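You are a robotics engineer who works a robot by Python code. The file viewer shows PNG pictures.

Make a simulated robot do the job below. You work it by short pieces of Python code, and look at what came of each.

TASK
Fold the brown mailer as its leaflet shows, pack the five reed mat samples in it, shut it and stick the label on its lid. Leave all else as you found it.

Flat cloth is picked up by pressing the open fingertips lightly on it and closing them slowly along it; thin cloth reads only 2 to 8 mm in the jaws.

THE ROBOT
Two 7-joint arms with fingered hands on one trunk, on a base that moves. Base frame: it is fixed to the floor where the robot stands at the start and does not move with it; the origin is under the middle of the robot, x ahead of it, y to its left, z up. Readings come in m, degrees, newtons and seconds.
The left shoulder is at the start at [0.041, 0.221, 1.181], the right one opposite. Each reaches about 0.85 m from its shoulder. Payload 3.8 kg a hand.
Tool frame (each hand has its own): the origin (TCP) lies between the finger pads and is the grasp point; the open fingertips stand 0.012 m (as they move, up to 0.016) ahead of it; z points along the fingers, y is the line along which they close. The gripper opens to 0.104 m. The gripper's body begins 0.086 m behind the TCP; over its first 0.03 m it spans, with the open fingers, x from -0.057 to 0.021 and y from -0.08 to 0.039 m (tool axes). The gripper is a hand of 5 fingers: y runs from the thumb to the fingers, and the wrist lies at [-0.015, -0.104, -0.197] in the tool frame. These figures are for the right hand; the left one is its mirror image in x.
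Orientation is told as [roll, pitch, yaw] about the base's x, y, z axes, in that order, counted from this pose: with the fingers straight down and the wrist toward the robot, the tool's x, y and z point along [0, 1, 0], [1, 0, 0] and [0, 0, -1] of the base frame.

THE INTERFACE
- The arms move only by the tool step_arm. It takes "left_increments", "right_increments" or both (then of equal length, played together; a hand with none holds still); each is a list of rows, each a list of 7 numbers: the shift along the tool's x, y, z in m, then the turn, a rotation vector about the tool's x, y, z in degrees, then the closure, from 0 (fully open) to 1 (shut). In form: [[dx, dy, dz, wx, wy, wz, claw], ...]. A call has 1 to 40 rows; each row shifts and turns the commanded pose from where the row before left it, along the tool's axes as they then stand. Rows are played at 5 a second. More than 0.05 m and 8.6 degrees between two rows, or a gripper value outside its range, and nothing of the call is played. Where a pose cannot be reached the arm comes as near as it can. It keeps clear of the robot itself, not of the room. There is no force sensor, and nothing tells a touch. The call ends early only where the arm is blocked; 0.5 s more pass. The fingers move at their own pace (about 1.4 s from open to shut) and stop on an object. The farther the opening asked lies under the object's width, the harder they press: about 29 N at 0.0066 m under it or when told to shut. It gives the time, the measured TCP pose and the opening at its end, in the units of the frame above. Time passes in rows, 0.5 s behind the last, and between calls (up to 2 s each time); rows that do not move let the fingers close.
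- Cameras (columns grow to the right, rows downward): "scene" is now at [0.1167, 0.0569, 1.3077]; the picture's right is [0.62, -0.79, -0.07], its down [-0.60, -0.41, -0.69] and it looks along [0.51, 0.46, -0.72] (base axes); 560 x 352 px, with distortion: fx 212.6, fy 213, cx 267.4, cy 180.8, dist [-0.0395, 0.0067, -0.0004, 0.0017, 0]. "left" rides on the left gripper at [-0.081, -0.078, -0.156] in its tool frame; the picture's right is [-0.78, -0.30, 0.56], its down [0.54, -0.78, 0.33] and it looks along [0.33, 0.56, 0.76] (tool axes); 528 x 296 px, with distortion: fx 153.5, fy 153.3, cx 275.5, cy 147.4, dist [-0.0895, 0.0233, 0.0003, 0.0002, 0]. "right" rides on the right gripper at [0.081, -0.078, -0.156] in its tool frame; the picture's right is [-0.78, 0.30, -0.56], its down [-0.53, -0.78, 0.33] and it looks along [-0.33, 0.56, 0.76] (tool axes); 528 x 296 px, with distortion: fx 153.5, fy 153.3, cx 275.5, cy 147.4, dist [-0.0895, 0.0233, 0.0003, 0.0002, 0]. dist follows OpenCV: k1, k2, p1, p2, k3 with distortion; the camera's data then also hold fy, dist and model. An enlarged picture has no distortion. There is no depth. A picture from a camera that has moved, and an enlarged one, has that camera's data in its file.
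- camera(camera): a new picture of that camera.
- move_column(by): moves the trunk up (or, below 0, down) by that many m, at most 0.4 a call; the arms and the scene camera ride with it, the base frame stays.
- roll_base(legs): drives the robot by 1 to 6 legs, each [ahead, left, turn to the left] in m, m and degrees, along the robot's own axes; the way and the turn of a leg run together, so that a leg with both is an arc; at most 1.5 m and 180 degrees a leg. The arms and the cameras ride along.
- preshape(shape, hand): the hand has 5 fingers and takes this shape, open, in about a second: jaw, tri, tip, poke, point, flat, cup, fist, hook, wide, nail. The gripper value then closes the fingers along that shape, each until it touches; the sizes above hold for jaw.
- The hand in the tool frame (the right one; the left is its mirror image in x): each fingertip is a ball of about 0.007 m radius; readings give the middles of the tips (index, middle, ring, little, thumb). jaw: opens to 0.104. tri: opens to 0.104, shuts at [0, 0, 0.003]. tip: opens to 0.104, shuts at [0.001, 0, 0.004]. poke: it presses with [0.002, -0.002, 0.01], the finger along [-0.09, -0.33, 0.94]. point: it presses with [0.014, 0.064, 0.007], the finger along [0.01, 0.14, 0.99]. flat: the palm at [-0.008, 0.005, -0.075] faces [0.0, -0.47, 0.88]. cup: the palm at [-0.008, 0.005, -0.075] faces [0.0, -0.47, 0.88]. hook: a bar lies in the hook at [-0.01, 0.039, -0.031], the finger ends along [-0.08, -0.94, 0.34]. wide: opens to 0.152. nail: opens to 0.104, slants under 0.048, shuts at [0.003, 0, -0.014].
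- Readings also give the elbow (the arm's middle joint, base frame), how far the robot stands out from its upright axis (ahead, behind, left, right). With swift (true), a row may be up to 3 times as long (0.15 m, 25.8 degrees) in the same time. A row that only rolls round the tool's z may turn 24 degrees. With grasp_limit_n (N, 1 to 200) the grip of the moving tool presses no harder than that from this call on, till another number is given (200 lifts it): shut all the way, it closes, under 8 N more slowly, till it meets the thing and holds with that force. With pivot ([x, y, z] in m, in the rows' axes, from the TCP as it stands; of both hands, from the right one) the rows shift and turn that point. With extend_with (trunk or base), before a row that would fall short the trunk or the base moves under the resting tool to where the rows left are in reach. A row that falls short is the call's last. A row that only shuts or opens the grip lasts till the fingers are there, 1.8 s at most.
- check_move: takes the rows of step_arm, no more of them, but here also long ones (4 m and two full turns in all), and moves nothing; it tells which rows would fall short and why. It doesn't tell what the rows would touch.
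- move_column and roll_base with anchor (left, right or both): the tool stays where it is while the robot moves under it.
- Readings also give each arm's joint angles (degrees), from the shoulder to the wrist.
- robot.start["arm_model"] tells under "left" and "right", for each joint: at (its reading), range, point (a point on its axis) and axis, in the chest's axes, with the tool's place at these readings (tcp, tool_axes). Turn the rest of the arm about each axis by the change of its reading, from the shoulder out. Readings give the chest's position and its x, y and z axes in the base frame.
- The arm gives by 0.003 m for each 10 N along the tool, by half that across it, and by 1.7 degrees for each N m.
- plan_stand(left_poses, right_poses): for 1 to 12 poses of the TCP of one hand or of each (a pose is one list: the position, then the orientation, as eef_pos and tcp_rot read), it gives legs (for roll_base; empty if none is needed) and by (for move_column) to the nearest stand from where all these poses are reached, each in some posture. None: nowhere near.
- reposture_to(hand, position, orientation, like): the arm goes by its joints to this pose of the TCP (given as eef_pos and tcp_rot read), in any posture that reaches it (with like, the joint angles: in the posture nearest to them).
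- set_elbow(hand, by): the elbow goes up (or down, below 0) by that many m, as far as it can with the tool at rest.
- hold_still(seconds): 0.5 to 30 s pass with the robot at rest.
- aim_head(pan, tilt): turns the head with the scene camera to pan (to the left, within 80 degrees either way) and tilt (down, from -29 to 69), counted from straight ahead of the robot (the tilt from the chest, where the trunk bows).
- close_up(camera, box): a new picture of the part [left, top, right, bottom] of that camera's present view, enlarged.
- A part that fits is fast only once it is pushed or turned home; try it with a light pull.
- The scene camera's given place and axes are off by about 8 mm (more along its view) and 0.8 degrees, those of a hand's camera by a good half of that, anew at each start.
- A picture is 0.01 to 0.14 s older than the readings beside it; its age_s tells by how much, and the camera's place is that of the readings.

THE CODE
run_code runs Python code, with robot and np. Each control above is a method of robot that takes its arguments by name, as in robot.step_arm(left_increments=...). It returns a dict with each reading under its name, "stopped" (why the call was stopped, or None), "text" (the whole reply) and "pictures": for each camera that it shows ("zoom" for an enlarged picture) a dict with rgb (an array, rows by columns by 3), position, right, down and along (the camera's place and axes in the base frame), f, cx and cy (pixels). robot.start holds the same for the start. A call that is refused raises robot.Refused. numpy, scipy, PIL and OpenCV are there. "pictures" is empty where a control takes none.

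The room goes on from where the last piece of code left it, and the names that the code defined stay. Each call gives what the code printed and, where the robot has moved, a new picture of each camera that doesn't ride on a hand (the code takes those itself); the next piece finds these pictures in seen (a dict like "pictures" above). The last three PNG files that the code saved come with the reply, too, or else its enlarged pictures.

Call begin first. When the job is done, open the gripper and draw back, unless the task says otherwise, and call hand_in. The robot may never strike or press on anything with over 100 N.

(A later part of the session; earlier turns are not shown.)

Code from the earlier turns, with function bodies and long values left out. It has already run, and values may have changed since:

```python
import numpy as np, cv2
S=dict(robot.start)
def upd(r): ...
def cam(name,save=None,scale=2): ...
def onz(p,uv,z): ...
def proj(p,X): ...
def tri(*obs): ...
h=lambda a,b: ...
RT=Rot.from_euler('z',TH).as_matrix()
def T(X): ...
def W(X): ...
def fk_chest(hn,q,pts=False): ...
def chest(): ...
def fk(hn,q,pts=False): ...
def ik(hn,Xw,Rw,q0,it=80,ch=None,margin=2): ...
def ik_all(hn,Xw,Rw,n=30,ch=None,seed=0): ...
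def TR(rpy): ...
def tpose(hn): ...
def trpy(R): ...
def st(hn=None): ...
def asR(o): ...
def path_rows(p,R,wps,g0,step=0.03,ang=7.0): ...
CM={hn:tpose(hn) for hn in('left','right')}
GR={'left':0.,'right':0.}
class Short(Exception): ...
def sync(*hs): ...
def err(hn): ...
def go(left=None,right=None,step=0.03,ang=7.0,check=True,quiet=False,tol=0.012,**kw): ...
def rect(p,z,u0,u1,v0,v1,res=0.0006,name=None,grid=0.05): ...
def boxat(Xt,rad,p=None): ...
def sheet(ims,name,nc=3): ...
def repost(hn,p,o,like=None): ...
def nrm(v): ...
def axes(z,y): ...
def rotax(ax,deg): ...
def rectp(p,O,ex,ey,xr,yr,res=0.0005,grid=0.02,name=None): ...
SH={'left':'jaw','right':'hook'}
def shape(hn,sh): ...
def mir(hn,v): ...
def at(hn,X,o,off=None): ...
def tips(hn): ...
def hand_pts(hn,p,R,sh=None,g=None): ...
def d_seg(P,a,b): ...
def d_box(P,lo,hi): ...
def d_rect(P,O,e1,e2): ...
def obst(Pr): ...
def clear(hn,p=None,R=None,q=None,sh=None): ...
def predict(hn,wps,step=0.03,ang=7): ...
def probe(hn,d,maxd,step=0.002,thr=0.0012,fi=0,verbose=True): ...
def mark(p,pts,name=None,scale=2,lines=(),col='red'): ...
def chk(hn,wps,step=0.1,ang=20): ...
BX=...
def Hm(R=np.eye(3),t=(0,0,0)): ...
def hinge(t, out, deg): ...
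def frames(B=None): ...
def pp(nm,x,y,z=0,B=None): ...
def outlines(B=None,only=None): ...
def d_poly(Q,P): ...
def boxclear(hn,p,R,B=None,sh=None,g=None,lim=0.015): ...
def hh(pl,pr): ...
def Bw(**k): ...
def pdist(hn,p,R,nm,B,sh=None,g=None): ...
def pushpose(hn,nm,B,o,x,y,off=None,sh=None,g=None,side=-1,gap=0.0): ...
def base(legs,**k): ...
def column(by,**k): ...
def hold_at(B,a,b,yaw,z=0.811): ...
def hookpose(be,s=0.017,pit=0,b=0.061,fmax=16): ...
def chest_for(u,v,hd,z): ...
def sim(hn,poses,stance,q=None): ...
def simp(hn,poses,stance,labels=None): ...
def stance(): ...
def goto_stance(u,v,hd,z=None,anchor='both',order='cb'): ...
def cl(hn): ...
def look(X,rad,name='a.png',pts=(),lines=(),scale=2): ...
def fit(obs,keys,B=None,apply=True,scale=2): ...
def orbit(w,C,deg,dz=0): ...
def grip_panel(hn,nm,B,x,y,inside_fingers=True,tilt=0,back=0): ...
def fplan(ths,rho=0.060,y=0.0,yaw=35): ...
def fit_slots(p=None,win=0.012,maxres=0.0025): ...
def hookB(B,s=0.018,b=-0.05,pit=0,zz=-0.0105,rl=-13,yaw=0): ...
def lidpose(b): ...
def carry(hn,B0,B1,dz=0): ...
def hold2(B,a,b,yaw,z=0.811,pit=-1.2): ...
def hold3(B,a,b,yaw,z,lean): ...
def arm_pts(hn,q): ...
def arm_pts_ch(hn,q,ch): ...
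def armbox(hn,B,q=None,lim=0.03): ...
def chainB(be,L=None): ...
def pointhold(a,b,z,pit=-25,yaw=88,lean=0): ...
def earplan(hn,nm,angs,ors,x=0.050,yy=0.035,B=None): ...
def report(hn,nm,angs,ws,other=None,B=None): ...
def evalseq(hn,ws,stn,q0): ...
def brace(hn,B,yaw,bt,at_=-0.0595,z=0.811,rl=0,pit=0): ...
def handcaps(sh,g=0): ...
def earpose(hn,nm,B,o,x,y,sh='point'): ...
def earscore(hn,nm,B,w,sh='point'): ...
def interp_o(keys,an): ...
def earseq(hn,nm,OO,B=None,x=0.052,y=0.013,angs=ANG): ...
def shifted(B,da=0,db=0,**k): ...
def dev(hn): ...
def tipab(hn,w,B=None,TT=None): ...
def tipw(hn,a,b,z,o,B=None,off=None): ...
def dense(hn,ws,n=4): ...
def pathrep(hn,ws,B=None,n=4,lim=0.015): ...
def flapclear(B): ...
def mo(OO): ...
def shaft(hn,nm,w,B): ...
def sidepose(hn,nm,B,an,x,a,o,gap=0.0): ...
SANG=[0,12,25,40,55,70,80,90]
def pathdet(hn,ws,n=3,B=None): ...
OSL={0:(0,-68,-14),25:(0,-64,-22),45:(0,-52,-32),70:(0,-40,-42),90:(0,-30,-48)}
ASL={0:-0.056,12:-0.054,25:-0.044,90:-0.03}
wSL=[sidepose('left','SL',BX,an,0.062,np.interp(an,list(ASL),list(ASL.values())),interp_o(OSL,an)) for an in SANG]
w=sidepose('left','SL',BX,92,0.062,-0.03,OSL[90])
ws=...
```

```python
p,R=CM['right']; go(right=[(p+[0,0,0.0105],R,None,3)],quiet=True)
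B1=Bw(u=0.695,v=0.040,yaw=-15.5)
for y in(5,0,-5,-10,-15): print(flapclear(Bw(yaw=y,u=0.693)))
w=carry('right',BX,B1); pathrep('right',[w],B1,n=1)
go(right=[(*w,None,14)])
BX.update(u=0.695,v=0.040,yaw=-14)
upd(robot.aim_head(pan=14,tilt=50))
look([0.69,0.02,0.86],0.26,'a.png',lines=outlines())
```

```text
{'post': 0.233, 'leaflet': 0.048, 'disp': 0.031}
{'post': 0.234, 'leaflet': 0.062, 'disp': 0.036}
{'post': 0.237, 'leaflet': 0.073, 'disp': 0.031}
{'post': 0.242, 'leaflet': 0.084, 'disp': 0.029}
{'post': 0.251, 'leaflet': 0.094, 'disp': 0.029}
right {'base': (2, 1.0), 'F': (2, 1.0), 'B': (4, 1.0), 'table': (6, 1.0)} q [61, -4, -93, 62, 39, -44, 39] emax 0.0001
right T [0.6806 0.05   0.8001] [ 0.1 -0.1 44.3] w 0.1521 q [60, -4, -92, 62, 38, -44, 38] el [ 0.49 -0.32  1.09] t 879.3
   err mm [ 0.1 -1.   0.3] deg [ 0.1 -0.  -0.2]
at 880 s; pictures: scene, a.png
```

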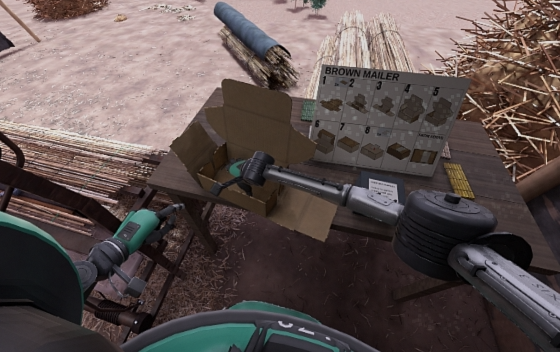

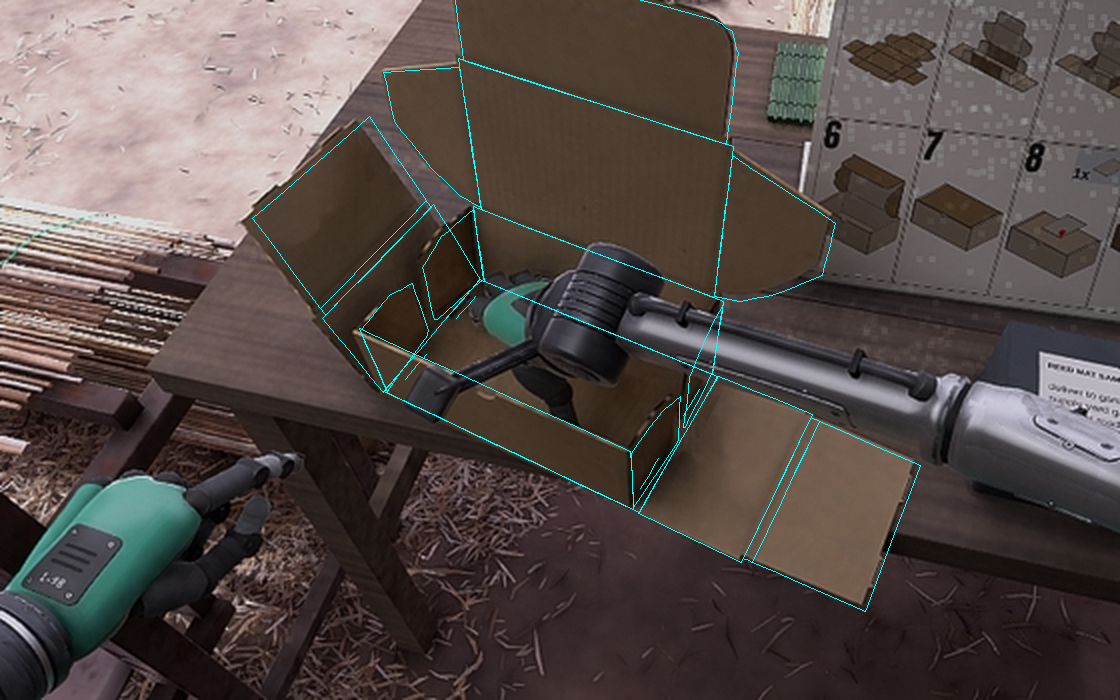

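```python
BX.update(u=0.695,v=0.042,yaw=-13.6)
p,R=CM['right']; R2=rotax([0,0,1],7)@R; d=rotax([0,0,1],BX['yaw'])@[-0.002,-0.003,0]
ws=[(p+d+[0,0,0.008],R2),(p+d+[0,0,0.115],R2),([0.62,-0.10,0.94],[0,-10,40]),([0.56,-0.17,0.92],[0,-25,25])]
pathrep('right',ws)
go(right=[(*ws[0],None,3),ws[1]],step=0.02,quiet=True); go(right=ws[2:])
shape('right','point'); shape('left','jaw')
JT=np.array([[0.006,0.059,0.003],[-0.011,0.059,0.004],[-0.028,0.06,0],[-0.043,0.057,-0.019],[0,-0.06,0.002]])
def jhold(hn,B,yaw,at_,bt,z=0.811,rl=0,pit=0):
    R=asR([rl,pit,yaw+B['yaw']]); X=pp('base',at_,bt,0,B); X[2]=z; return at(hn,X,R,JT[4])
lH=jhold('left',BX,-50,-0.052,0.094); print(tipab('left',lH,TT=JT).tolist(),boxclear('left',*lH,lim=0.03))
OSR=mo(OSL)
wSR=[sidepose('right','SR',BX,an,0.062,np.interp(an,list(ASL),list(ASL.values())),interp_o(OSR,an)) for an in SANG]
def rollpose(hn,B,th,r,g,pit=0,yaw=90,a0=-0.015,gap=0.0,S0=90):
    s='R' if hn=='right' else 'L'; sg=1 if s=='L' else -1
    C={**B,'S'+s:S0,'S'+s+'2':th/2,'S'+s+'3':th/2}
    X=pp('S'+s+'3',r,-sg*(a0+0.011),-0.010-gap,C)
    R=asR([0,pit,-sg*yaw+B['yaw']])
    return at(hn,X,R,[-0.011,0.059-0.052*g,0.004]),C
q=np.array(S['right_joint angles'],float)
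for an,w in zip(SANG,wSR):
    q,e=ik('right',W(w[0]),RT@w[1],q); print(an,q.round(0).astype(int).tolist(),round(e,3),{k:float(v) for k,v in clear('right',*w,q)[2].items() if v<0.06})
SH['right']='jaw'
for th,g,pit in((0,0,-15),(30,0,-15),(60,0,-10),(90,0,-5),(110,0.3,0),(130,0.48,0),(150,0.63,0),(170,0.8,0),(180,0.87,0)):
    w,C=rollpose('right',BX,th,0.058,g,pit); GR['right']=g
    q,e=ik('right',W(w[0]),RT@w[1],q); F=frames(BX)['base']; th_=F[:3,:3].T@(w[0]+w[1]@[0,-0.06+0.052*g,0.002]-F[:3,3])
    print(th,q.round(0).astype(int).tolist(),round(e,3),'thumb',th_.round(3),{k:v[0] for k,v in boxclear('right',*w,C,lim=0.012).items()},{k:float(v) for k,v in clear('right',*w,q)[2].items() if v<0.05},round(hh(lH,w),3))
SH['right']='point';GR['right']=0
```

```text
right {'base': (4, 0.25), 'F': (2, 0.25), 'B': (4, 0.25), 'table': (8, 0.25), 'L': (13, 1.25)} q [45, 52, -92, 139, -20, -65, 80] emax 0.0002
right T [ 0.5593 -0.171   0.9201] [ -0.  -24.9  25. ] w 0.1521 q [43, 52, -91, 139, -21, -65, 80] el [ 0.38 -0.58  1.09] t 885.2
   err mm [-0.7 -1.   0.1] deg [-0.   0.1  0. ]
[[0.0199, -0.001, 0.006], [0.0329, 0.0099, 0.005], [0.0466, 0.0201, 0.009], [0.0561, 0.032, 0.028], [-0.052, 0.094, 0.007]] {'base': (-3, (11, 59, 3)), 'F': (8, (0, -59, 2)), 'L': (22, (44, 44, -63)), 'FL': (12, (0, -59, 2)), 'B': (4, (44, 59, -14)), 'SL': (16, (0, -59, 2)), 'SL3': (25, (15, -94, -183))}
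0 [17, 3, -96, 49, -87, -95, 135] 0.0 {'table': 0.021}
12 [19, 11, -97, 61, -87, -91, 131] 0.0 {'table': 0.02}
25 [22, 17, -98, 71, -86, -86, 128] 0.0 {'table': 0.019}
40 [26, 28, -99, 90, -80, -74, 121] 0.0 {'table': 0.03}
55 [30, 36, -98, 102, -71, -64, 114] 0.0 {'table': 0.041}
70 [35, 40, -97, 110, -59, -54, 106] 0.0 {'table': 0.051}
80 [39, 41, -96, 113, -48, -50, 98] 0.0 {'table': 0.055}
90 [43, 41, -96, 115, -35, -47, 90] 0.0 {'table': 0.058}
0 [113, 31, -139, 110, 31, 7, 60] 0.0 thumb [-0.015 -0.243  0.119] {'SR3': -1} {} 0.135
30 [110, 26, -136, 106, 32, 5, 61] 0.0 thumb [-0.015 -0.211  0.116] {'SR3': 0} {} 0.104
60 [113, 15, -139, 101, 36, 5, 66] 0.0 thumb [-0.015 -0.187  0.108] {'SR3': 0} {} 0.072
90 [113, 5, -144, 95, 38, 6, 71] 0.0 thumb [-0.015 -0.174  0.089] {'SR3': 0} {} 0.053
110 [112, -2, -145, 88, 10, 8, 104] 0.0 thumb [-0.015 -0.142  0.078] {'SR': 10, 'SR2': 10, 'SR3': 0} {} 0.049
130 [109, -3, -145, 86, 8, 7, 104] 0.0 thumb [-0.015 -0.13   0.058] {'FR': -1, 'SR': -2, 'SR2': -1, 'SR3': -1} {} 0.05
150 [106, -2, -145, 85, 7, 7, 103] 0.0 thumb [-0.015 -0.127  0.041] {'FR': -3, 'SR': -3, 'SR2': 0, 'SR3': -1} {'table': 0.034} 0.059
170 [104, -1, -145, 85, 6, 6, 102] 0.0 thumb [-0.015 -0.127  0.03 ] {'BR': 12, 'FR': -3, 'SR': -3, 'SR2': 8, 'SR3': -1} {'table': 0.023} 0.073
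180 [104, 1, -145, 85, 6, 5, 101] 0.0 thumb [-0.015 -0.13   0.026] {'BR': 6, 'FR': 0, 'SR': -1, 'SR3': -1} {'table': 0.02} 0.08
at 888 s; pictures: scene
```

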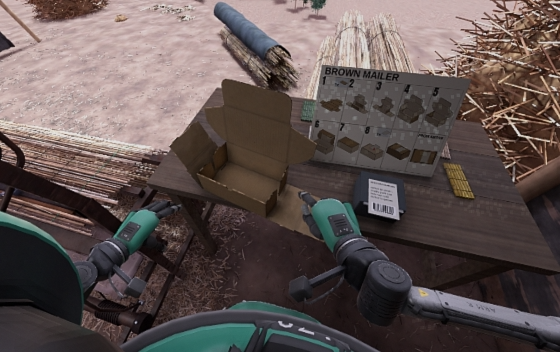

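```python
l0=jhold('left',BX,-54,-0.049,0.092,z=0.92); l1=jhold('left',BX,-54,-0.049,0.092,z=0.82); l2=jhold('left',BX,-50,-0.053,0.092,z=0.817); l3=jhold('left',BX,-50,-0.053,0.092,z=0.806)
p,R=CM['left']; lm=([0.53,0.15,0.96],[0,-10,-30])
pathrep('left',[lm,l0,l1,l2])
go(left=[lm,l0],quiet=True); go(left=[l1,(*l2,None,2),(*l3,None,4)],step=0.02); print(cl('left'),np.array(S['left_fingertips'])[[0,1,4]])
ws=[tipw('right',-0.12,-0.18,0.04,(0,-50,14)),tipw('right',-0.10,-0.18,-0.018,OSR[0]),tipw('right',-0.056,-0.18,-0.018,OSR[0])]
pathrep('right',ws)
look([0.66,-0.04,0.84],0.22,'a.png',lines=outlines())
```

```text
left {'L': (11, 2.5), 'F': (7, 4.0), 'FL': (14, 2.5), 'B': (6, 3.25), 'table': (7, 4.0), 'base': (3, 4.0), 'armSL3': (12, 3.75)} q [23, 47, -30, 88, 79, -61, -54] emax 0.0002
left T [0.6924 0.0905 0.8128] [  0.1  -0.9 -63.8] w 0.1004 q [21, 44, -27, 86, 78, -63, -56] el [0.34 0.26 1.05] t 893.2
   err mm [0.6 0.4 4.8] deg [-0.8 -0.5 -0.2]
{'table': -0.0} [[-0.0056  0.0586  0.0025]
 [ 0.0091  0.0592  0.0025]
 [-0.0001 -0.06    0.0026]]
right {'SR': (7, 3.0), 'table': (21, 3.0), 'SR2': (14, 3.0)} q [18, 1, -100, 44, -83, -96, 138] emax 0.0003
at 893 s; pictures: scene, a.png
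```

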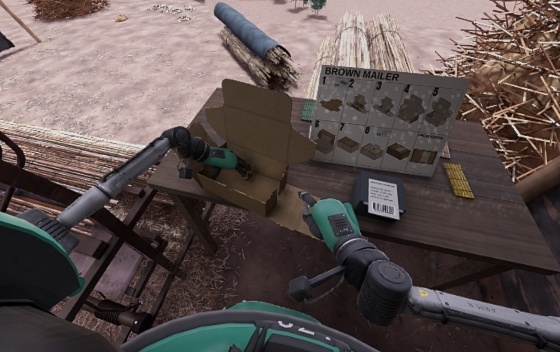

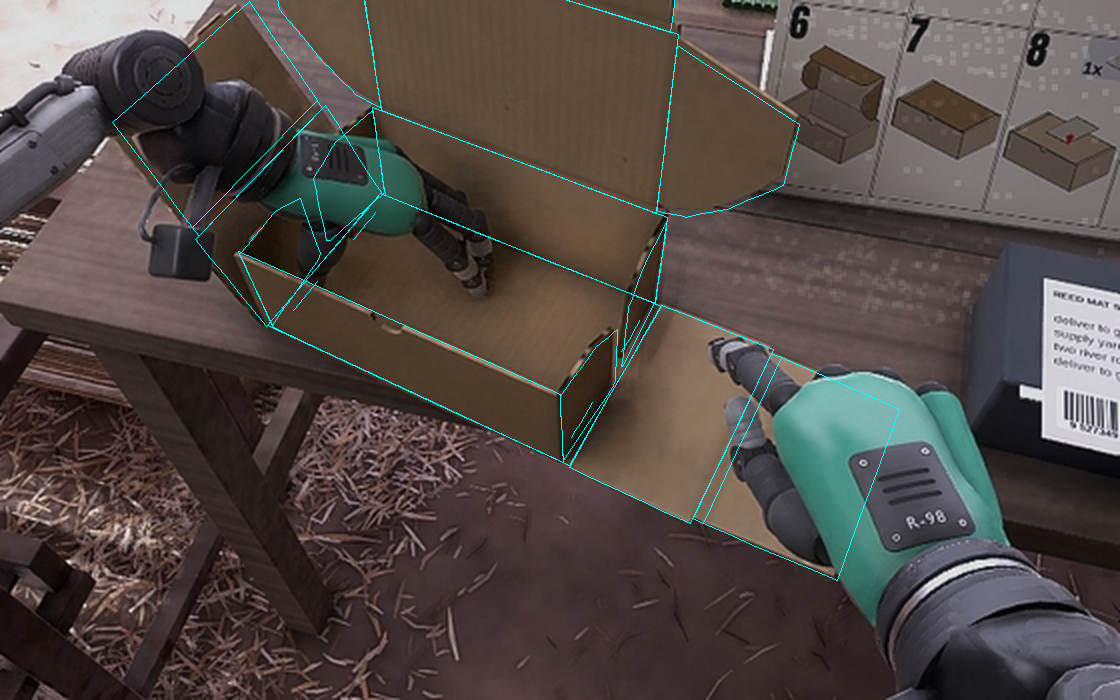

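```python
print(chk('right',ws))
go(right=ws,step=0.02)
go(right=[(*w,None,4) for w in wSR[:4]],quiet=True)
look([0.66,-0.04,0.85],0.2,'b.png',lines=outlines(Bw(SR=40)))
```

```text
right hand would fall short: row 2, 3, 4 (row 2: the arm would meet the robot's body; short by 0.033 m and 8.0 degrees; the last pose is in reach with the trunk moved by -0.25 m; with extend_with the robot looks for a place from which the rows are in reach)
Traceback (most recent call last):
  File "code159", line 3, in <module>
    go(right=ws,step=0.02)
    ~~^^^^^^^^^^^^^^^^^^^^
  File "code12", line 24, in go
    raise Short('CHECK (chunk %d): '%i+t)
Short: CHECK (chunk 0): right hand would fall short: row 8, 9, 10, 11, 12, 14, 15 (row 8: the arm would meet the robot's body; short by 0.018 m and 4.0 degrees; the last pose is in reach with the trunk moved by -0.25 m; with extend_with the robot looks for a place from which the rows are in reach)
right fingertips at the last pose, as now bent (base frame): [[0.595, 0.133, 0.786], [0.532, 0.078, 0.743], [0.533, 0.062, 0.742], [0.534, 0.05, 0.744], [0.56, 0.121, 0.767]]
at 893 s; pictures: scene
```

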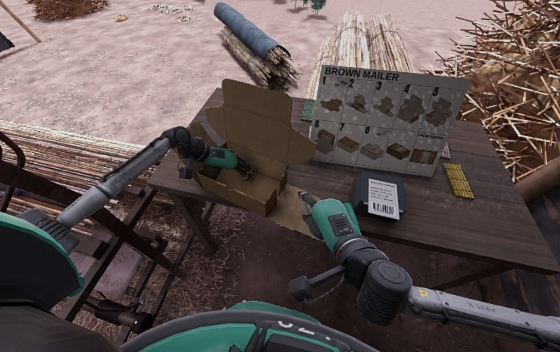

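```python
for o in((0,-70,35),(0,-72,45),(0,-74,55),(0,-60,40)):
    ws=[tipw('right',-0.10,-0.185,0.05,(0,-45,o[2])),tipw('right',-0.088,-0.185,-0.018,o),tipw('right',-0.056,-0.178,-0.018,o)]
    print(o,chk('right',ws)[:150]); pathrep('right',ws); w=sidepose('right','SR',BX,10,0.06,-0.054,o); print('   ',boxclear('right',*w,Bw(SR=10),lim=0.008))
```

```text
(0, -70, 35) right hand would fall short: row 2, 3, 4, 5 (row 2: the arm would meet the robot's body; short by 0.014 m and 2.0 degrees; the last pose is in reach w
right {'SR': (8, 2.5), 'table': (20, 3.0), 'SR2': (11, 3.0), 'SR3': (15, 3.0)} q [22, 13, -102, 51, -98, -85, 149] emax 0.0001
    {'SR': (0, (12, 63, 1)), 'SR2': (7, (12, 54, -24))}
(0, -72, 45) right hand would fall short: row 3, 4, 5 (row 3: the arm would meet the robot's body; short by 0.041 m and 12.0 degrees; the last pose is in reach wit
right {'SR': (8, 2.5), 'table': (20, 3.0), 'SR2': (10, 3.0), 'SR3': (12, 3.0)} q [24, 14, -101, 46, -108, -83, 159] emax 0.0002
    {'SR': (0, (12, 63, 1)), 'SR2': (5, (12, 54, -24))}
(0, -74, 55) right hand would fall short: row 3, 4, 5 (row 3: the arm would meet the robot's body; short by 0.02 m and 6.0 degrees; another posture of the arm reac
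right {'SR3': (1, 1.5), 'SR': (8, 2.5), 'table': (19, 3.0), 'SR2': (10, 3.0)} q [29, 11, -111, 38, -107, -86, 170] emax 0.0003
    {'SR': (0, (12, 63, 1)), 'SR2': (6, (12, 54, -24)), 'SR3': (8, (12, 54, -24))}
(0, -60, 40) right hand would fall short: row 2, 3, 4 (row 2: the arm would meet the robot's body; short by 0.008 m and 1.0 degrees; the last pose is in reach with
right {'SR': (4, 3.0), 'table': (20, 3.0), 'SR2': (6, 3.0), 'SR3': (8, 3.0)} q [25, 25, -101, 71, -95, -72, 141] emax 0.0001
    {'SR': (-1, (12, 57, -16)), 'SR2': (1, (12, 54, -24)), 'SR3': (6, (12, 54, -24))}
at 893 s; pictures: scene
```

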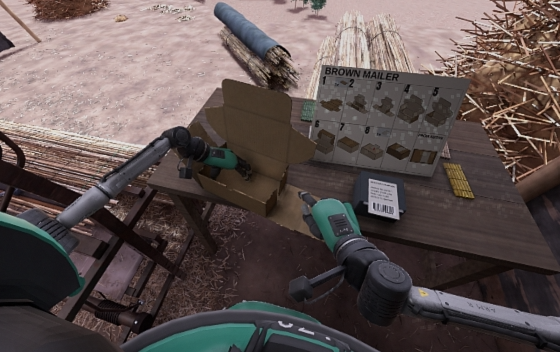

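```python
simp('left',[l3],(0.15,-0.13,0,1.25))
go(left=[(*l2,None,3)],quiet=True)
goto_stance(0.15,-0.13,0,None,anchor='both'); sync()
go(left=[(*l2,None,2),(*l3,None,4)]); print(cl('left'))
ws=[tipw('right',-0.12,-0.18,0.04,(0,-50,20)),tipw('right',-0.095,-0.18,-0.018,(0,-68,22)),tipw('right',-0.056,-0.18,-0.018,(0,-68,22))]
print(chk('right',ws)); pathrep('right',ws)
look([0.66,-0.04,0.85],0.2,'b.png',lines=outlines())
```

```text
l 0 [37, 32, -32, 66, 74, -65, -61] e0.000 roller 0.138
base None [ 0.151 -0.136  0.   ] 0.1
left err [ 0.5  0.3 -0.1] [-0.1  0.3 -0.2] {'table': 0.007}
right err [ 0.8 -2.2  0.4] [-0.   0.1 -0.1] {}
left T [0.6923 0.0904 0.8189] [ -0.3   0.  -63.8] w 0.1007 q [37, 33, -31, 67, 74, -67, -60] el [0.34 0.23 1.05] t 896.9
right T [ 0.5608 -0.1722  0.9204] [  0.  -24.9  24.9] w 0.0 q [49, 54, -86, 130, -11, -55, 78] el [ 0.32 -0.57  1.11] t 896.9
left T [0.6927 0.0898 0.8142] [  0.3  -0.7 -63.8] w 0.1006 q [36, 32, -31, 66, 74, -66, -62] el [0.33 0.23 1.05] t 898.4
   err mm [ 0.9 -0.3  6.2] deg [-0.5 -0.6 -0.2]
{'table': 0.001}
right hand would fall short: row 2, 3, 4 (row 2: the arm would meet the robot's body; short by 0.008 m and 2.0 degrees; the last pose is in reach with the trunk moved by -0.05 m; with extend_with the robot looks for a place from which the rows are in reach)
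right {'SR': (7, 3.0), 'table': (21, 3.0), 'SR2': (12, 3.0)} q [24, 6, -97, 42, -87, -85, 146] emax 0.0002
at 898 s; pictures: scene, b.png
```

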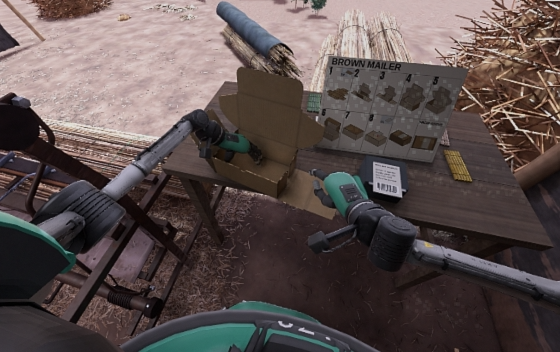

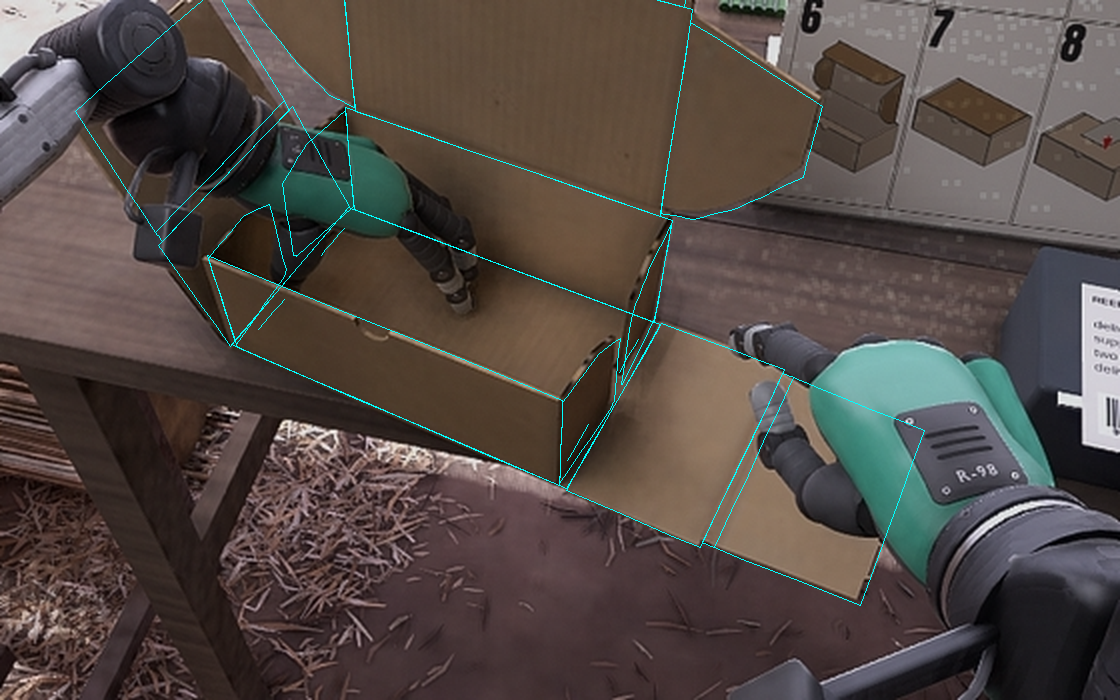

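```python
for o in((0,-66,35),(0,-62,40),(0,-58,30),(0,-68,45)):
    ws=[tipw('right',-0.10,-0.185,0.05,(0,-45,o[2])),tipw('right',-0.088,-0.183,-0.02,o),tipw('right',-0.056,-0.178,-0.02,o)]
    print(o,chk('right',ws)[:120]); pathrep('right',ws)
```

```text
(0, -66, 35) right hand would fall short: row 3, 4, 5 (row 3: the arm would meet the robot's body; short by 0.01 m and 2.0 degrees; a
right {'SR': (9, 2.75), 'table': (20, 3.0), 'SR2': (12, 3.0), 'SR3': (15, 3.0)} q [26, 15, -95, 50, -99, -75, 153] emax 0.0002
(0, -62, 40) right hand would fall short: row 3 (row 3: the arm would meet the robot's body; short by 0.039 m and 8.0 degrees; anothe
right {'SR': (7, 3.0), 'table': (20, 3.0), 'SR2': (9, 3.0), 'SR3': (11, 3.0)} q [27, 21, -95, 59, -101, -67, 152] emax 0.0001
(0, -58, 30) right hand would fall short: row 3, 4 (row 3: the arm would meet the robot's body; short by 0.052 m and 8.0 degrees; ano
right {'SR': (6, 3.0), 'table': (20, 3.0), 'SR2': (10, 3.0), 'SR3': (14, 3.0)} q [26, 20, -95, 66, -87, -70, 139] emax 0.0001
(0, -68, 45) every row is in reach
right {'SR': (9, 3.0), 'table': (20, 3.0), 'SR2': (10, 3.0), 'SR3': (11, 3.0)} q [27, 15, -94, 43, -111, -73, 165] emax 0.0002
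at 898 s; pictures: scene
```

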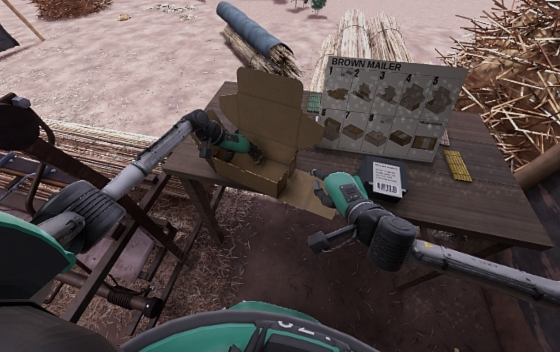

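```python
OSR={0:(0,-68,45),25:(0,-64,42),45:(0,-52,42),70:(0,-40,45),90:(0,-30,50)}
wSR=[sidepose('right','SR',BX,an,0.060,np.interp(an,list(ASL),list(ASL.values())),interp_o(OSR,an)) for an in SANG]
for an,w in zip(SANG,wSR): print(an,{k:v[0] for k,v in boxclear('right',*w,Bw(SR=an),lim=0.008).items()})
go(right=ws,step=0.025)
go(right=[(*w,None,4) for w in wSR[:4]])
look([0.66,-0.04,0.85],0.2,'b.png',lines=outlines(Bw(SR=40)))
```

```text
0 {'SR': -1, 'SR2': 2, 'SR3': 4}
12 {'SR': 0, 'SR2': 4, 'SR3': 7}
25 {'SR': 0, 'SR2': 6}
40 {'SR': 1, 'SR2': 7}
55 {'SR': 1}
70 {'SR': 1}
80 {'SR': 1}
90 {'FR': 3, 'SR': 1}
right T [ 0.584  -0.1425  0.7263] [  0.1 -68.   31.4] w 0.0 q [28, 15, -95, 43, -110, -74, 165] el [ 0.29 -0.4   0.99] t 901.1
   err mm [-0.7 -0.4  0.3] deg [0.  0.  0.1]
right T [ 0.5883 -0.1418  0.7836] [  0.1 -55.3  28.2] w 0.0959 q [30, 34, -89, 83, -92, -53, 138] el [ 0.29 -0.49  1.02] t 904.7
   err mm [-0.9  1.6 -0.3] deg [ 0.2 -0.2 -0.1]
at 905 s; pictures: scene, b.png
```

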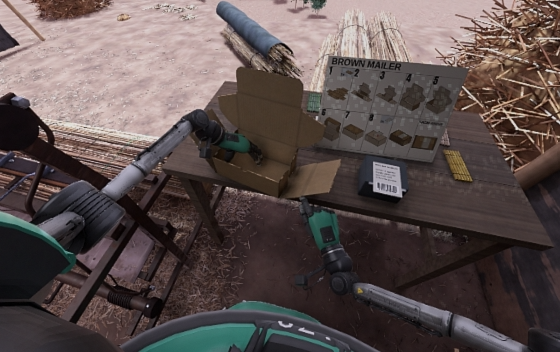

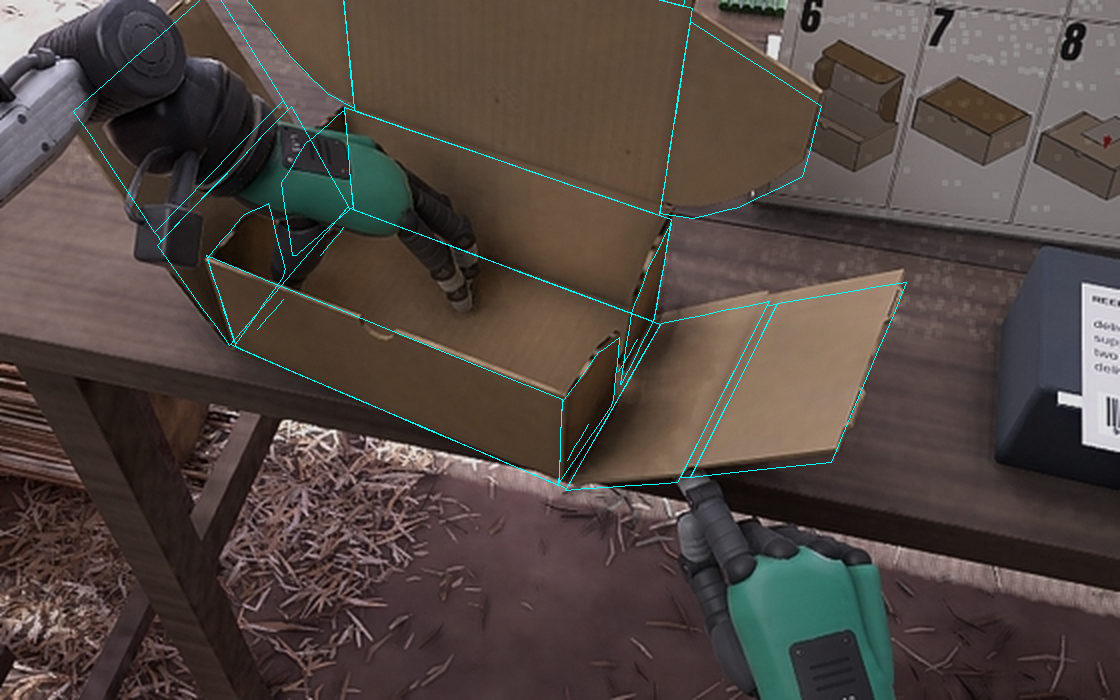

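```python
w=sidepose('right','SR',BX,92,0.060,-0.03,OSR[90])
go(right=[(*w_,None,4) for w_ in wSR[4:]]+[(*w,None,2)]); print(np.array(S['right_fingertips'][0]))
look([0.67,-0.04,0.88],0.18,'b.png',lines=outlines(Bw(SR=90,FR=88,BR=88)))
```

```text
right T [ 0.5985 -0.1163  0.8337] [  0.1 -30.1  36.3] w 0.0959 q [46, 41, -90, 105, -29, -33, 88] el [ 0.34 -0.52  1.08] t 908.8
   err mm [-1.4  0.5  0. ] deg [ 0.1 -0.  -0. ]
[ 0.0147  0.0619 -0.0002]
at 909 s; pictures: scene, b.png
```

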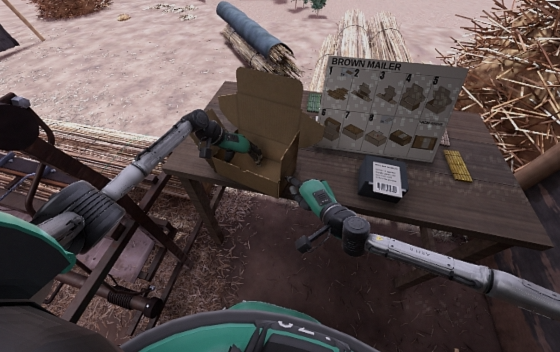

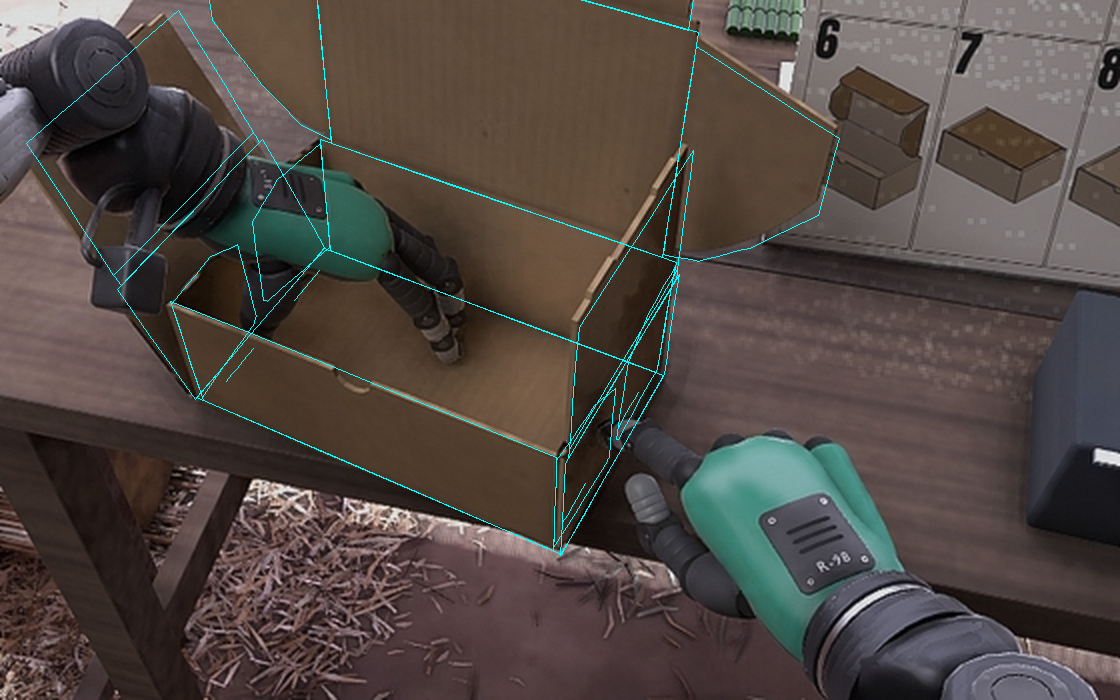

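```python
upd(robot.hold_still(seconds=15))
ws=[sidepose('right','SR',BX,70,0.062,-0.035,(0,-28,50)),tipw('right',-0.06,-0.20,0.05,(0,-20,50)),tipw('right',-0.11,-0.25,0.13,(0,-15,60))]
pathrep('right',ws,Bw(SR=66))
go(right=[(*w,None,4) for w in ws]); BX['SR']=66
shape('right','jaw')
ra,C=rollpose('right',BX,0,0.060,0,-15,S0=60,gap=0.004)
pathrep('right',[(ra[0]+[-0.02,-0.02,0.0],ra[1]),ra]); print(chk('right',[(ra[0]+[-0.02,-0.02,0.0],ra[1]),ra]))
look([0.67,-0.08,0.88],0.22,'b.png',lines=outlines())
```

```text
right {'FR': (6, 0.25), 'SR': (-9, 0.75), 'SR2': (-8, 0.5), 'SR3': (-9, 0.25)} q [74, 73, -108, 137, 16, -28, 54] emax 0.0001
right T [ 0.4961 -0.2273  0.9177] [  0.1 -15.   46.5] w 0.0 q [72, 73, -106, 137, 16, -28, 54] el [ 0.27 -0.63  1.2 ] t 926.9
   err mm [-0.7  1.3 -1. ] deg [0.1 0.1 0.1]
right {'disp': (35, 2.0)} q [109, 39, -142, 97, 13, 22, 70] emax 0.0002
every row is in reach
at 928 s; pictures: scene, b.png
```

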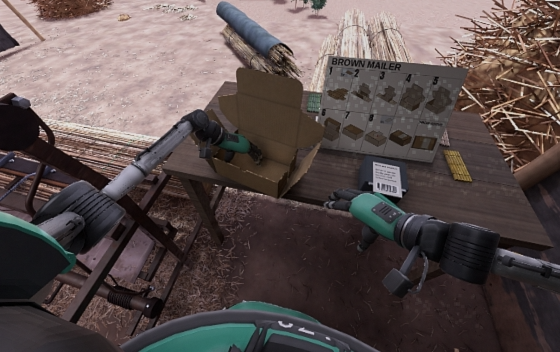

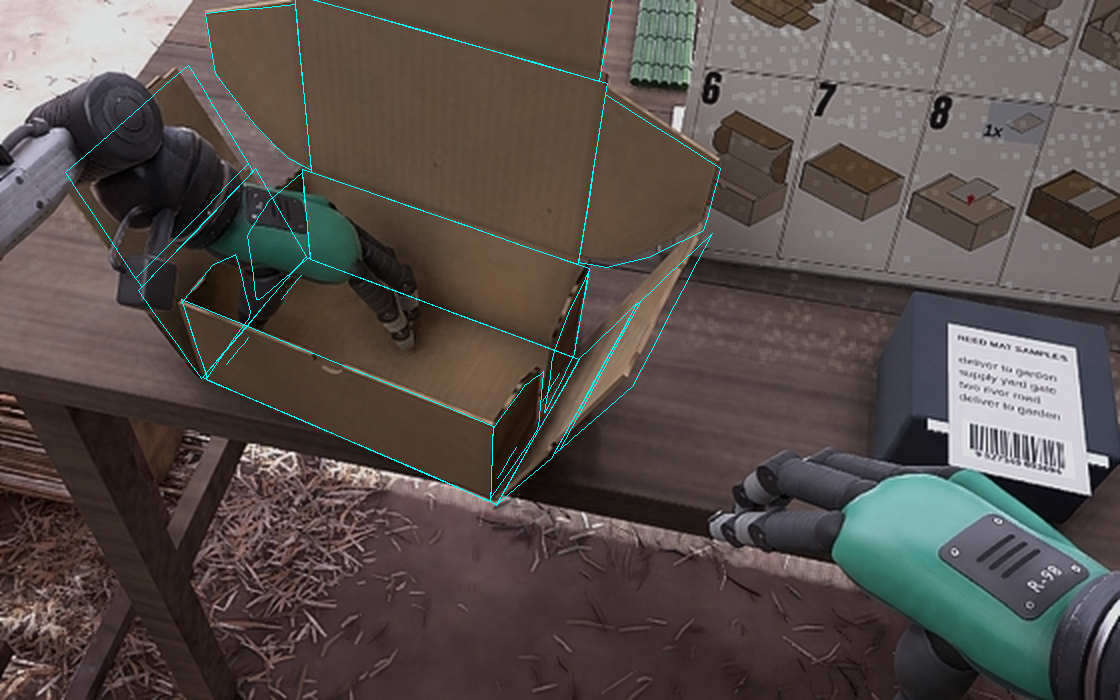

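```python
BX.update(FR=88,BR=88,SR=68)
ra,C=rollpose('right',BX,0,0.060,0,-12,S0=62,gap=0.004)
go(right=[(ra[0]+[-0.03,-0.01,0.01],ra[1]),ra],quiet=True)
ws=[rollpose('right',BX,th,0.058,0,pit,S0=s0)[0] for th,pit,s0 in((0,-12,76),(0,-12,90),(17,-12,90),(34,-12,90),(50,-10,90))]
go(right=[(*w,None,4) for w in ws]); print(np.array(S['right_fingertips'])[:3],np.array(S['left_fingertips'])[[0,1,4]],err('left')[0].round(4))
look([0.67,-0.04,0.88],0.16,'b.png',lines=outlines(Bw(SR=90,SR2=25,SR3=25),only=['base','F','B','SR','SR2','SR3']))
```

```text
right T [ 0.6471 -0.0869  0.9306] [ -0.2 -10.   76.4] w 0.0975 q [91, 27, -112, 85, 122, -26, -42] el [ 0.45 -0.46  1.23] t 934.7
   err mm [-1.4 -0.4 -0.9] deg [-0.  -0.2 -0. ]
[[ 0.0058  0.0574  0.0028]
 [-0.0108  0.0589  0.0041]
 [-0.0261  0.0599  0.0001]] [[-0.0056  0.0586  0.0025]
 [ 0.0109  0.0592  0.0042]
 [-0.0001 -0.06    0.0026]] [ 0.0015 -0.0013  0.0046]
at 935 s; pictures: scene, b.png
```

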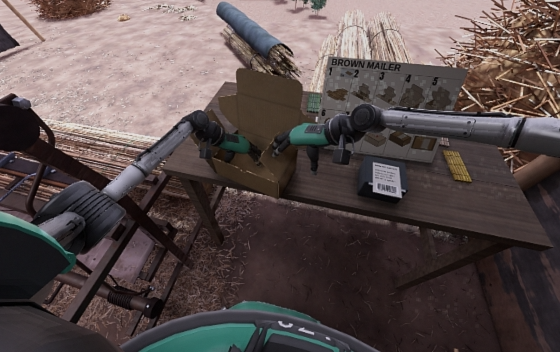

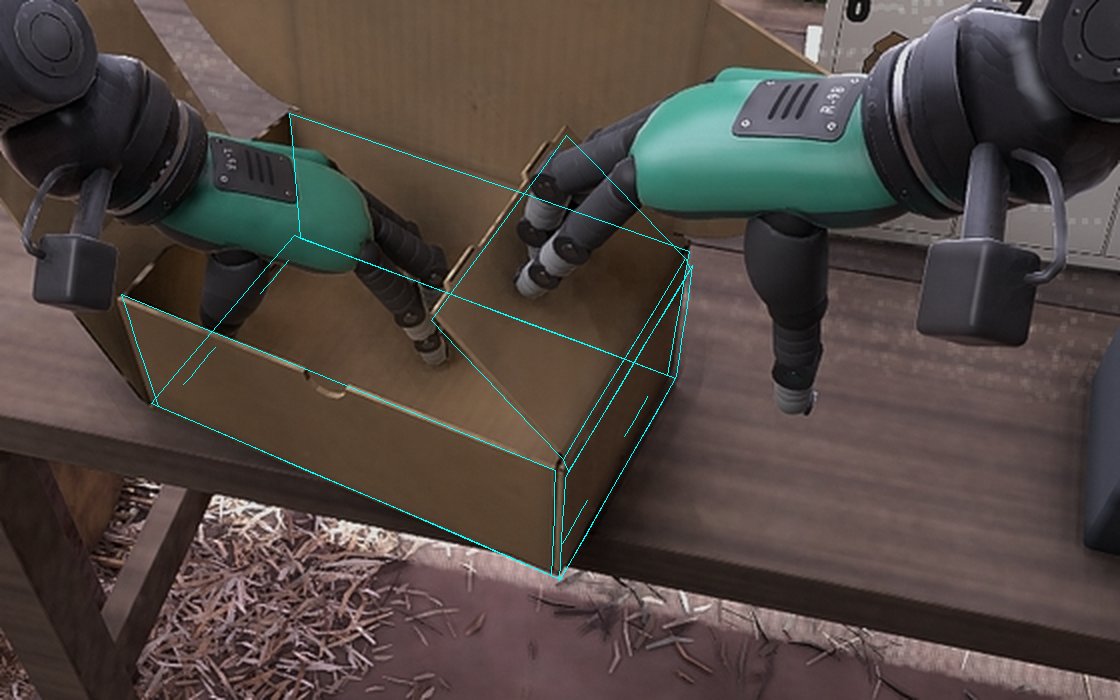

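```python
seq=((65,0,-8),(80,0,-5),(95,0,-2),(110,0.2,0))
ws=[(*rollpose('right',BX,th,0.058,g,pit)[0],g,4) for th,g,pit in seq]
go(right=ws); print(np.array(S['right_fingertips']),np.array(S['left_fingertips'])[[0,1,4]],err('left')[0].round(4))
look([0.67,-0.04,0.86],0.14,'b.png',lines=outlines(Bw(SR=90,SR2=55,SR3=55),only=['base','F','B','SR','SR2','SR3']))
```

```text
right T [ 0.6555 -0.0531  0.8834] [ 0.1 -0.1 76.3] w 0.0791 q [91, 12, -118, 71, 122, -29, -36] el [ 0.47 -0.39  1.23] t 940.5
   err mm [-0.7  1.4 -0.7] deg [ 0.1  0.1 -0.1]
[[ 0.0057  0.0439  0.0051]
 [-0.0104  0.0467  0.0038]
 [-0.0263  0.0489  0.0013]
 [-0.0434  0.0498 -0.0153]
 [ 0.     -0.0411  0.0033]] [[-0.0056  0.0586  0.0025]
 [ 0.011   0.0592  0.0029]
 [-0.0001 -0.06    0.0026]] [ 0.0017 -0.0009  0.0043]
at 941 s; pictures: scene, b.png
```

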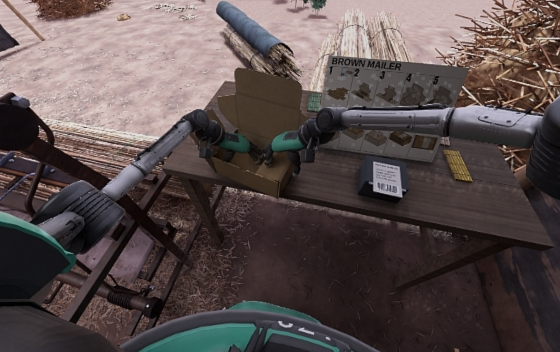

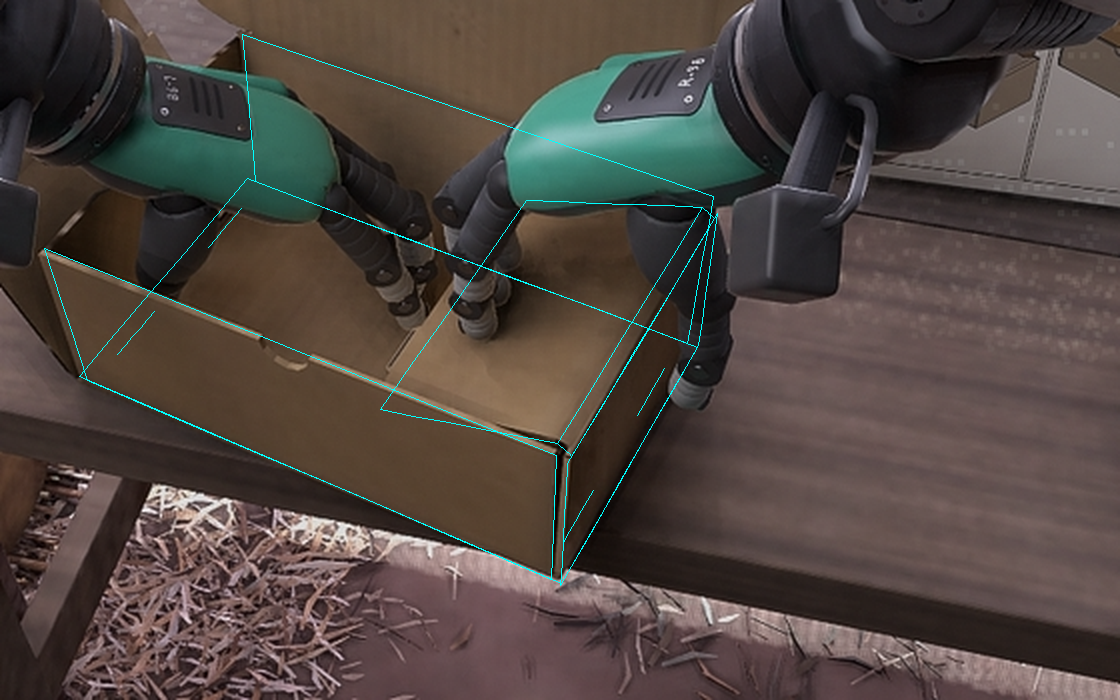

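```python
def tipsb(hn,B=None):
    F=frames(B)['base']; return ((tips(hn)-F[:3,3])@F[:3,:3]).round(4)
print(tipsb('right').tolist())
for th,g in((124,0.32),(138,0.46)):
    w,C=rollpose('right',BX,th,0.058,g,0); go(right=[(*w,g,4)],quiet=True); print(th,tipsb('right')[[0,1,2,4]].tolist(),S['right_grip_width'],err('left')[0].round(4))
look([0.67,-0.04,0.86],0.14,'b.png',lines=outlines(Bw(SR=90,SR2=69,SR3=69),only=['base','F','B','SR','SR2','SR3']))
```

```text
[[-0.0217, -0.0578, 0.0744], [-0.0056, -0.055, 0.0757], [0.0103, -0.0529, 0.0781], [0.0275, -0.052, 0.0947], [-0.0161, -0.1428, 0.076]]
124 [[-0.0222, -0.0564, 0.0618], [-0.0057, -0.0556, 0.0621], [0.0099, -0.056, 0.0656], [-0.0169, -0.1417, 0.0627]] 0.0722 [ 0.0016 -0.0011  0.005 ]
138 [[-0.0221, -0.0649, 0.0484], [-0.0049, -0.0626, 0.049], [0.0126, -0.0661, 0.0509], [-0.0164, -0.1309, 0.0497]] 0.0531 [ 0.0015 -0.0012  0.0045]
at 943 s; pictures: scene, b.png
```

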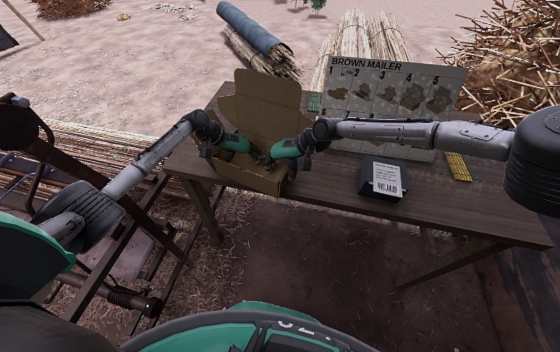

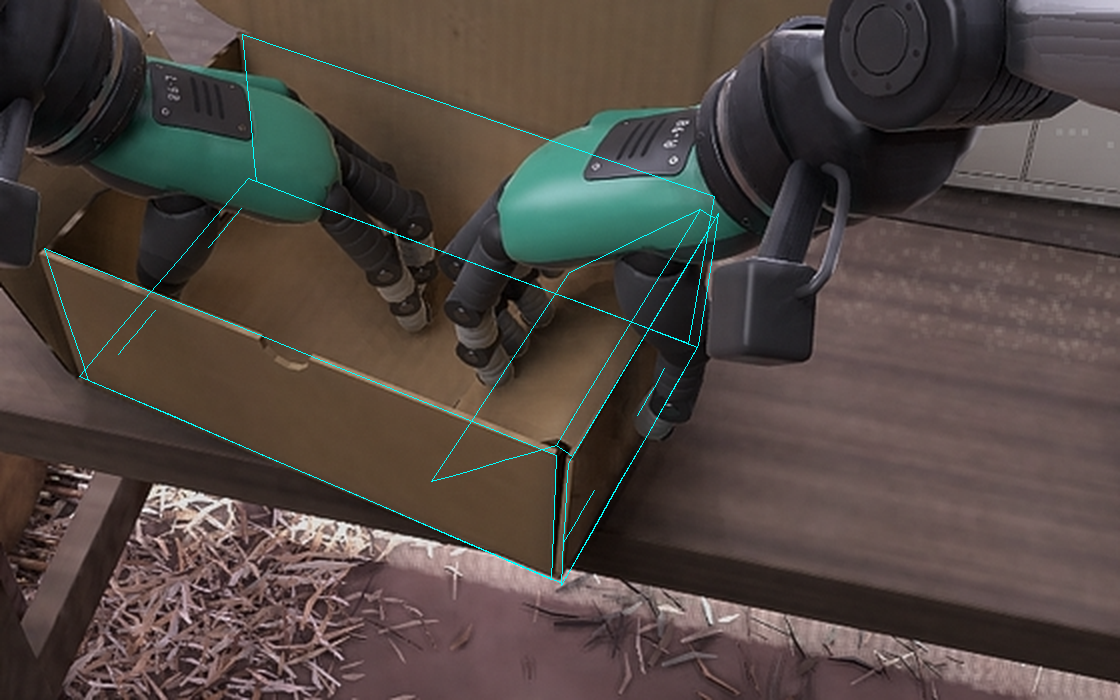

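```python
for th,g in((152,0.59),(164,0.72),(175,0.82)):
    w,C=rollpose('right',BX,th,0.058,g,0); go(right=[(*w,g,4)],quiet=True); print(th,tipsb('right')[[0,1,2,4]].tolist(),S['right_grip_width'],err('right')[0].round(4),err('left')[0].round(4))
look([0.67,-0.04,0.85],0.12,'b.png',lines=outlines(Bw(SR=90,SR2=88,SR3=88),only=['base','F','B','SR','SR2','SR3']))
pl=cam('left','l.png',2)
```

```text
152 [[-0.0213, -0.075, 0.0373], [-0.0047, -0.0731, 0.037], [0.0126, -0.0737, 0.0409], [-0.0152, -0.1291, 0.038]] 0.0402 [-0.0006  0.0002 -0.0007] [ 0.0015 -0.0012  0.0052]
164 [[-0.0227, -0.0869, 0.0317], [-0.0052, -0.0855, 0.0317], [0.0123, -0.0852, 0.0342], [-0.0166, -0.1239, 0.0332]] 0.0299 [-0.0013 -0.0006 -0.0001] [ 0.0016 -0.0012  0.0046]
175 [[-0.0223, -0.0961, 0.0302], [-0.0053, -0.0951, 0.0305], [0.0118, -0.0952, 0.0332], [-0.0161, -0.1234, 0.0324]] 0.0202 [-0.0012  0.0004  0.0033] [ 0.0014 -0.0012  0.0047]
at 947 s; pictures: scene, b.png, l.png
```

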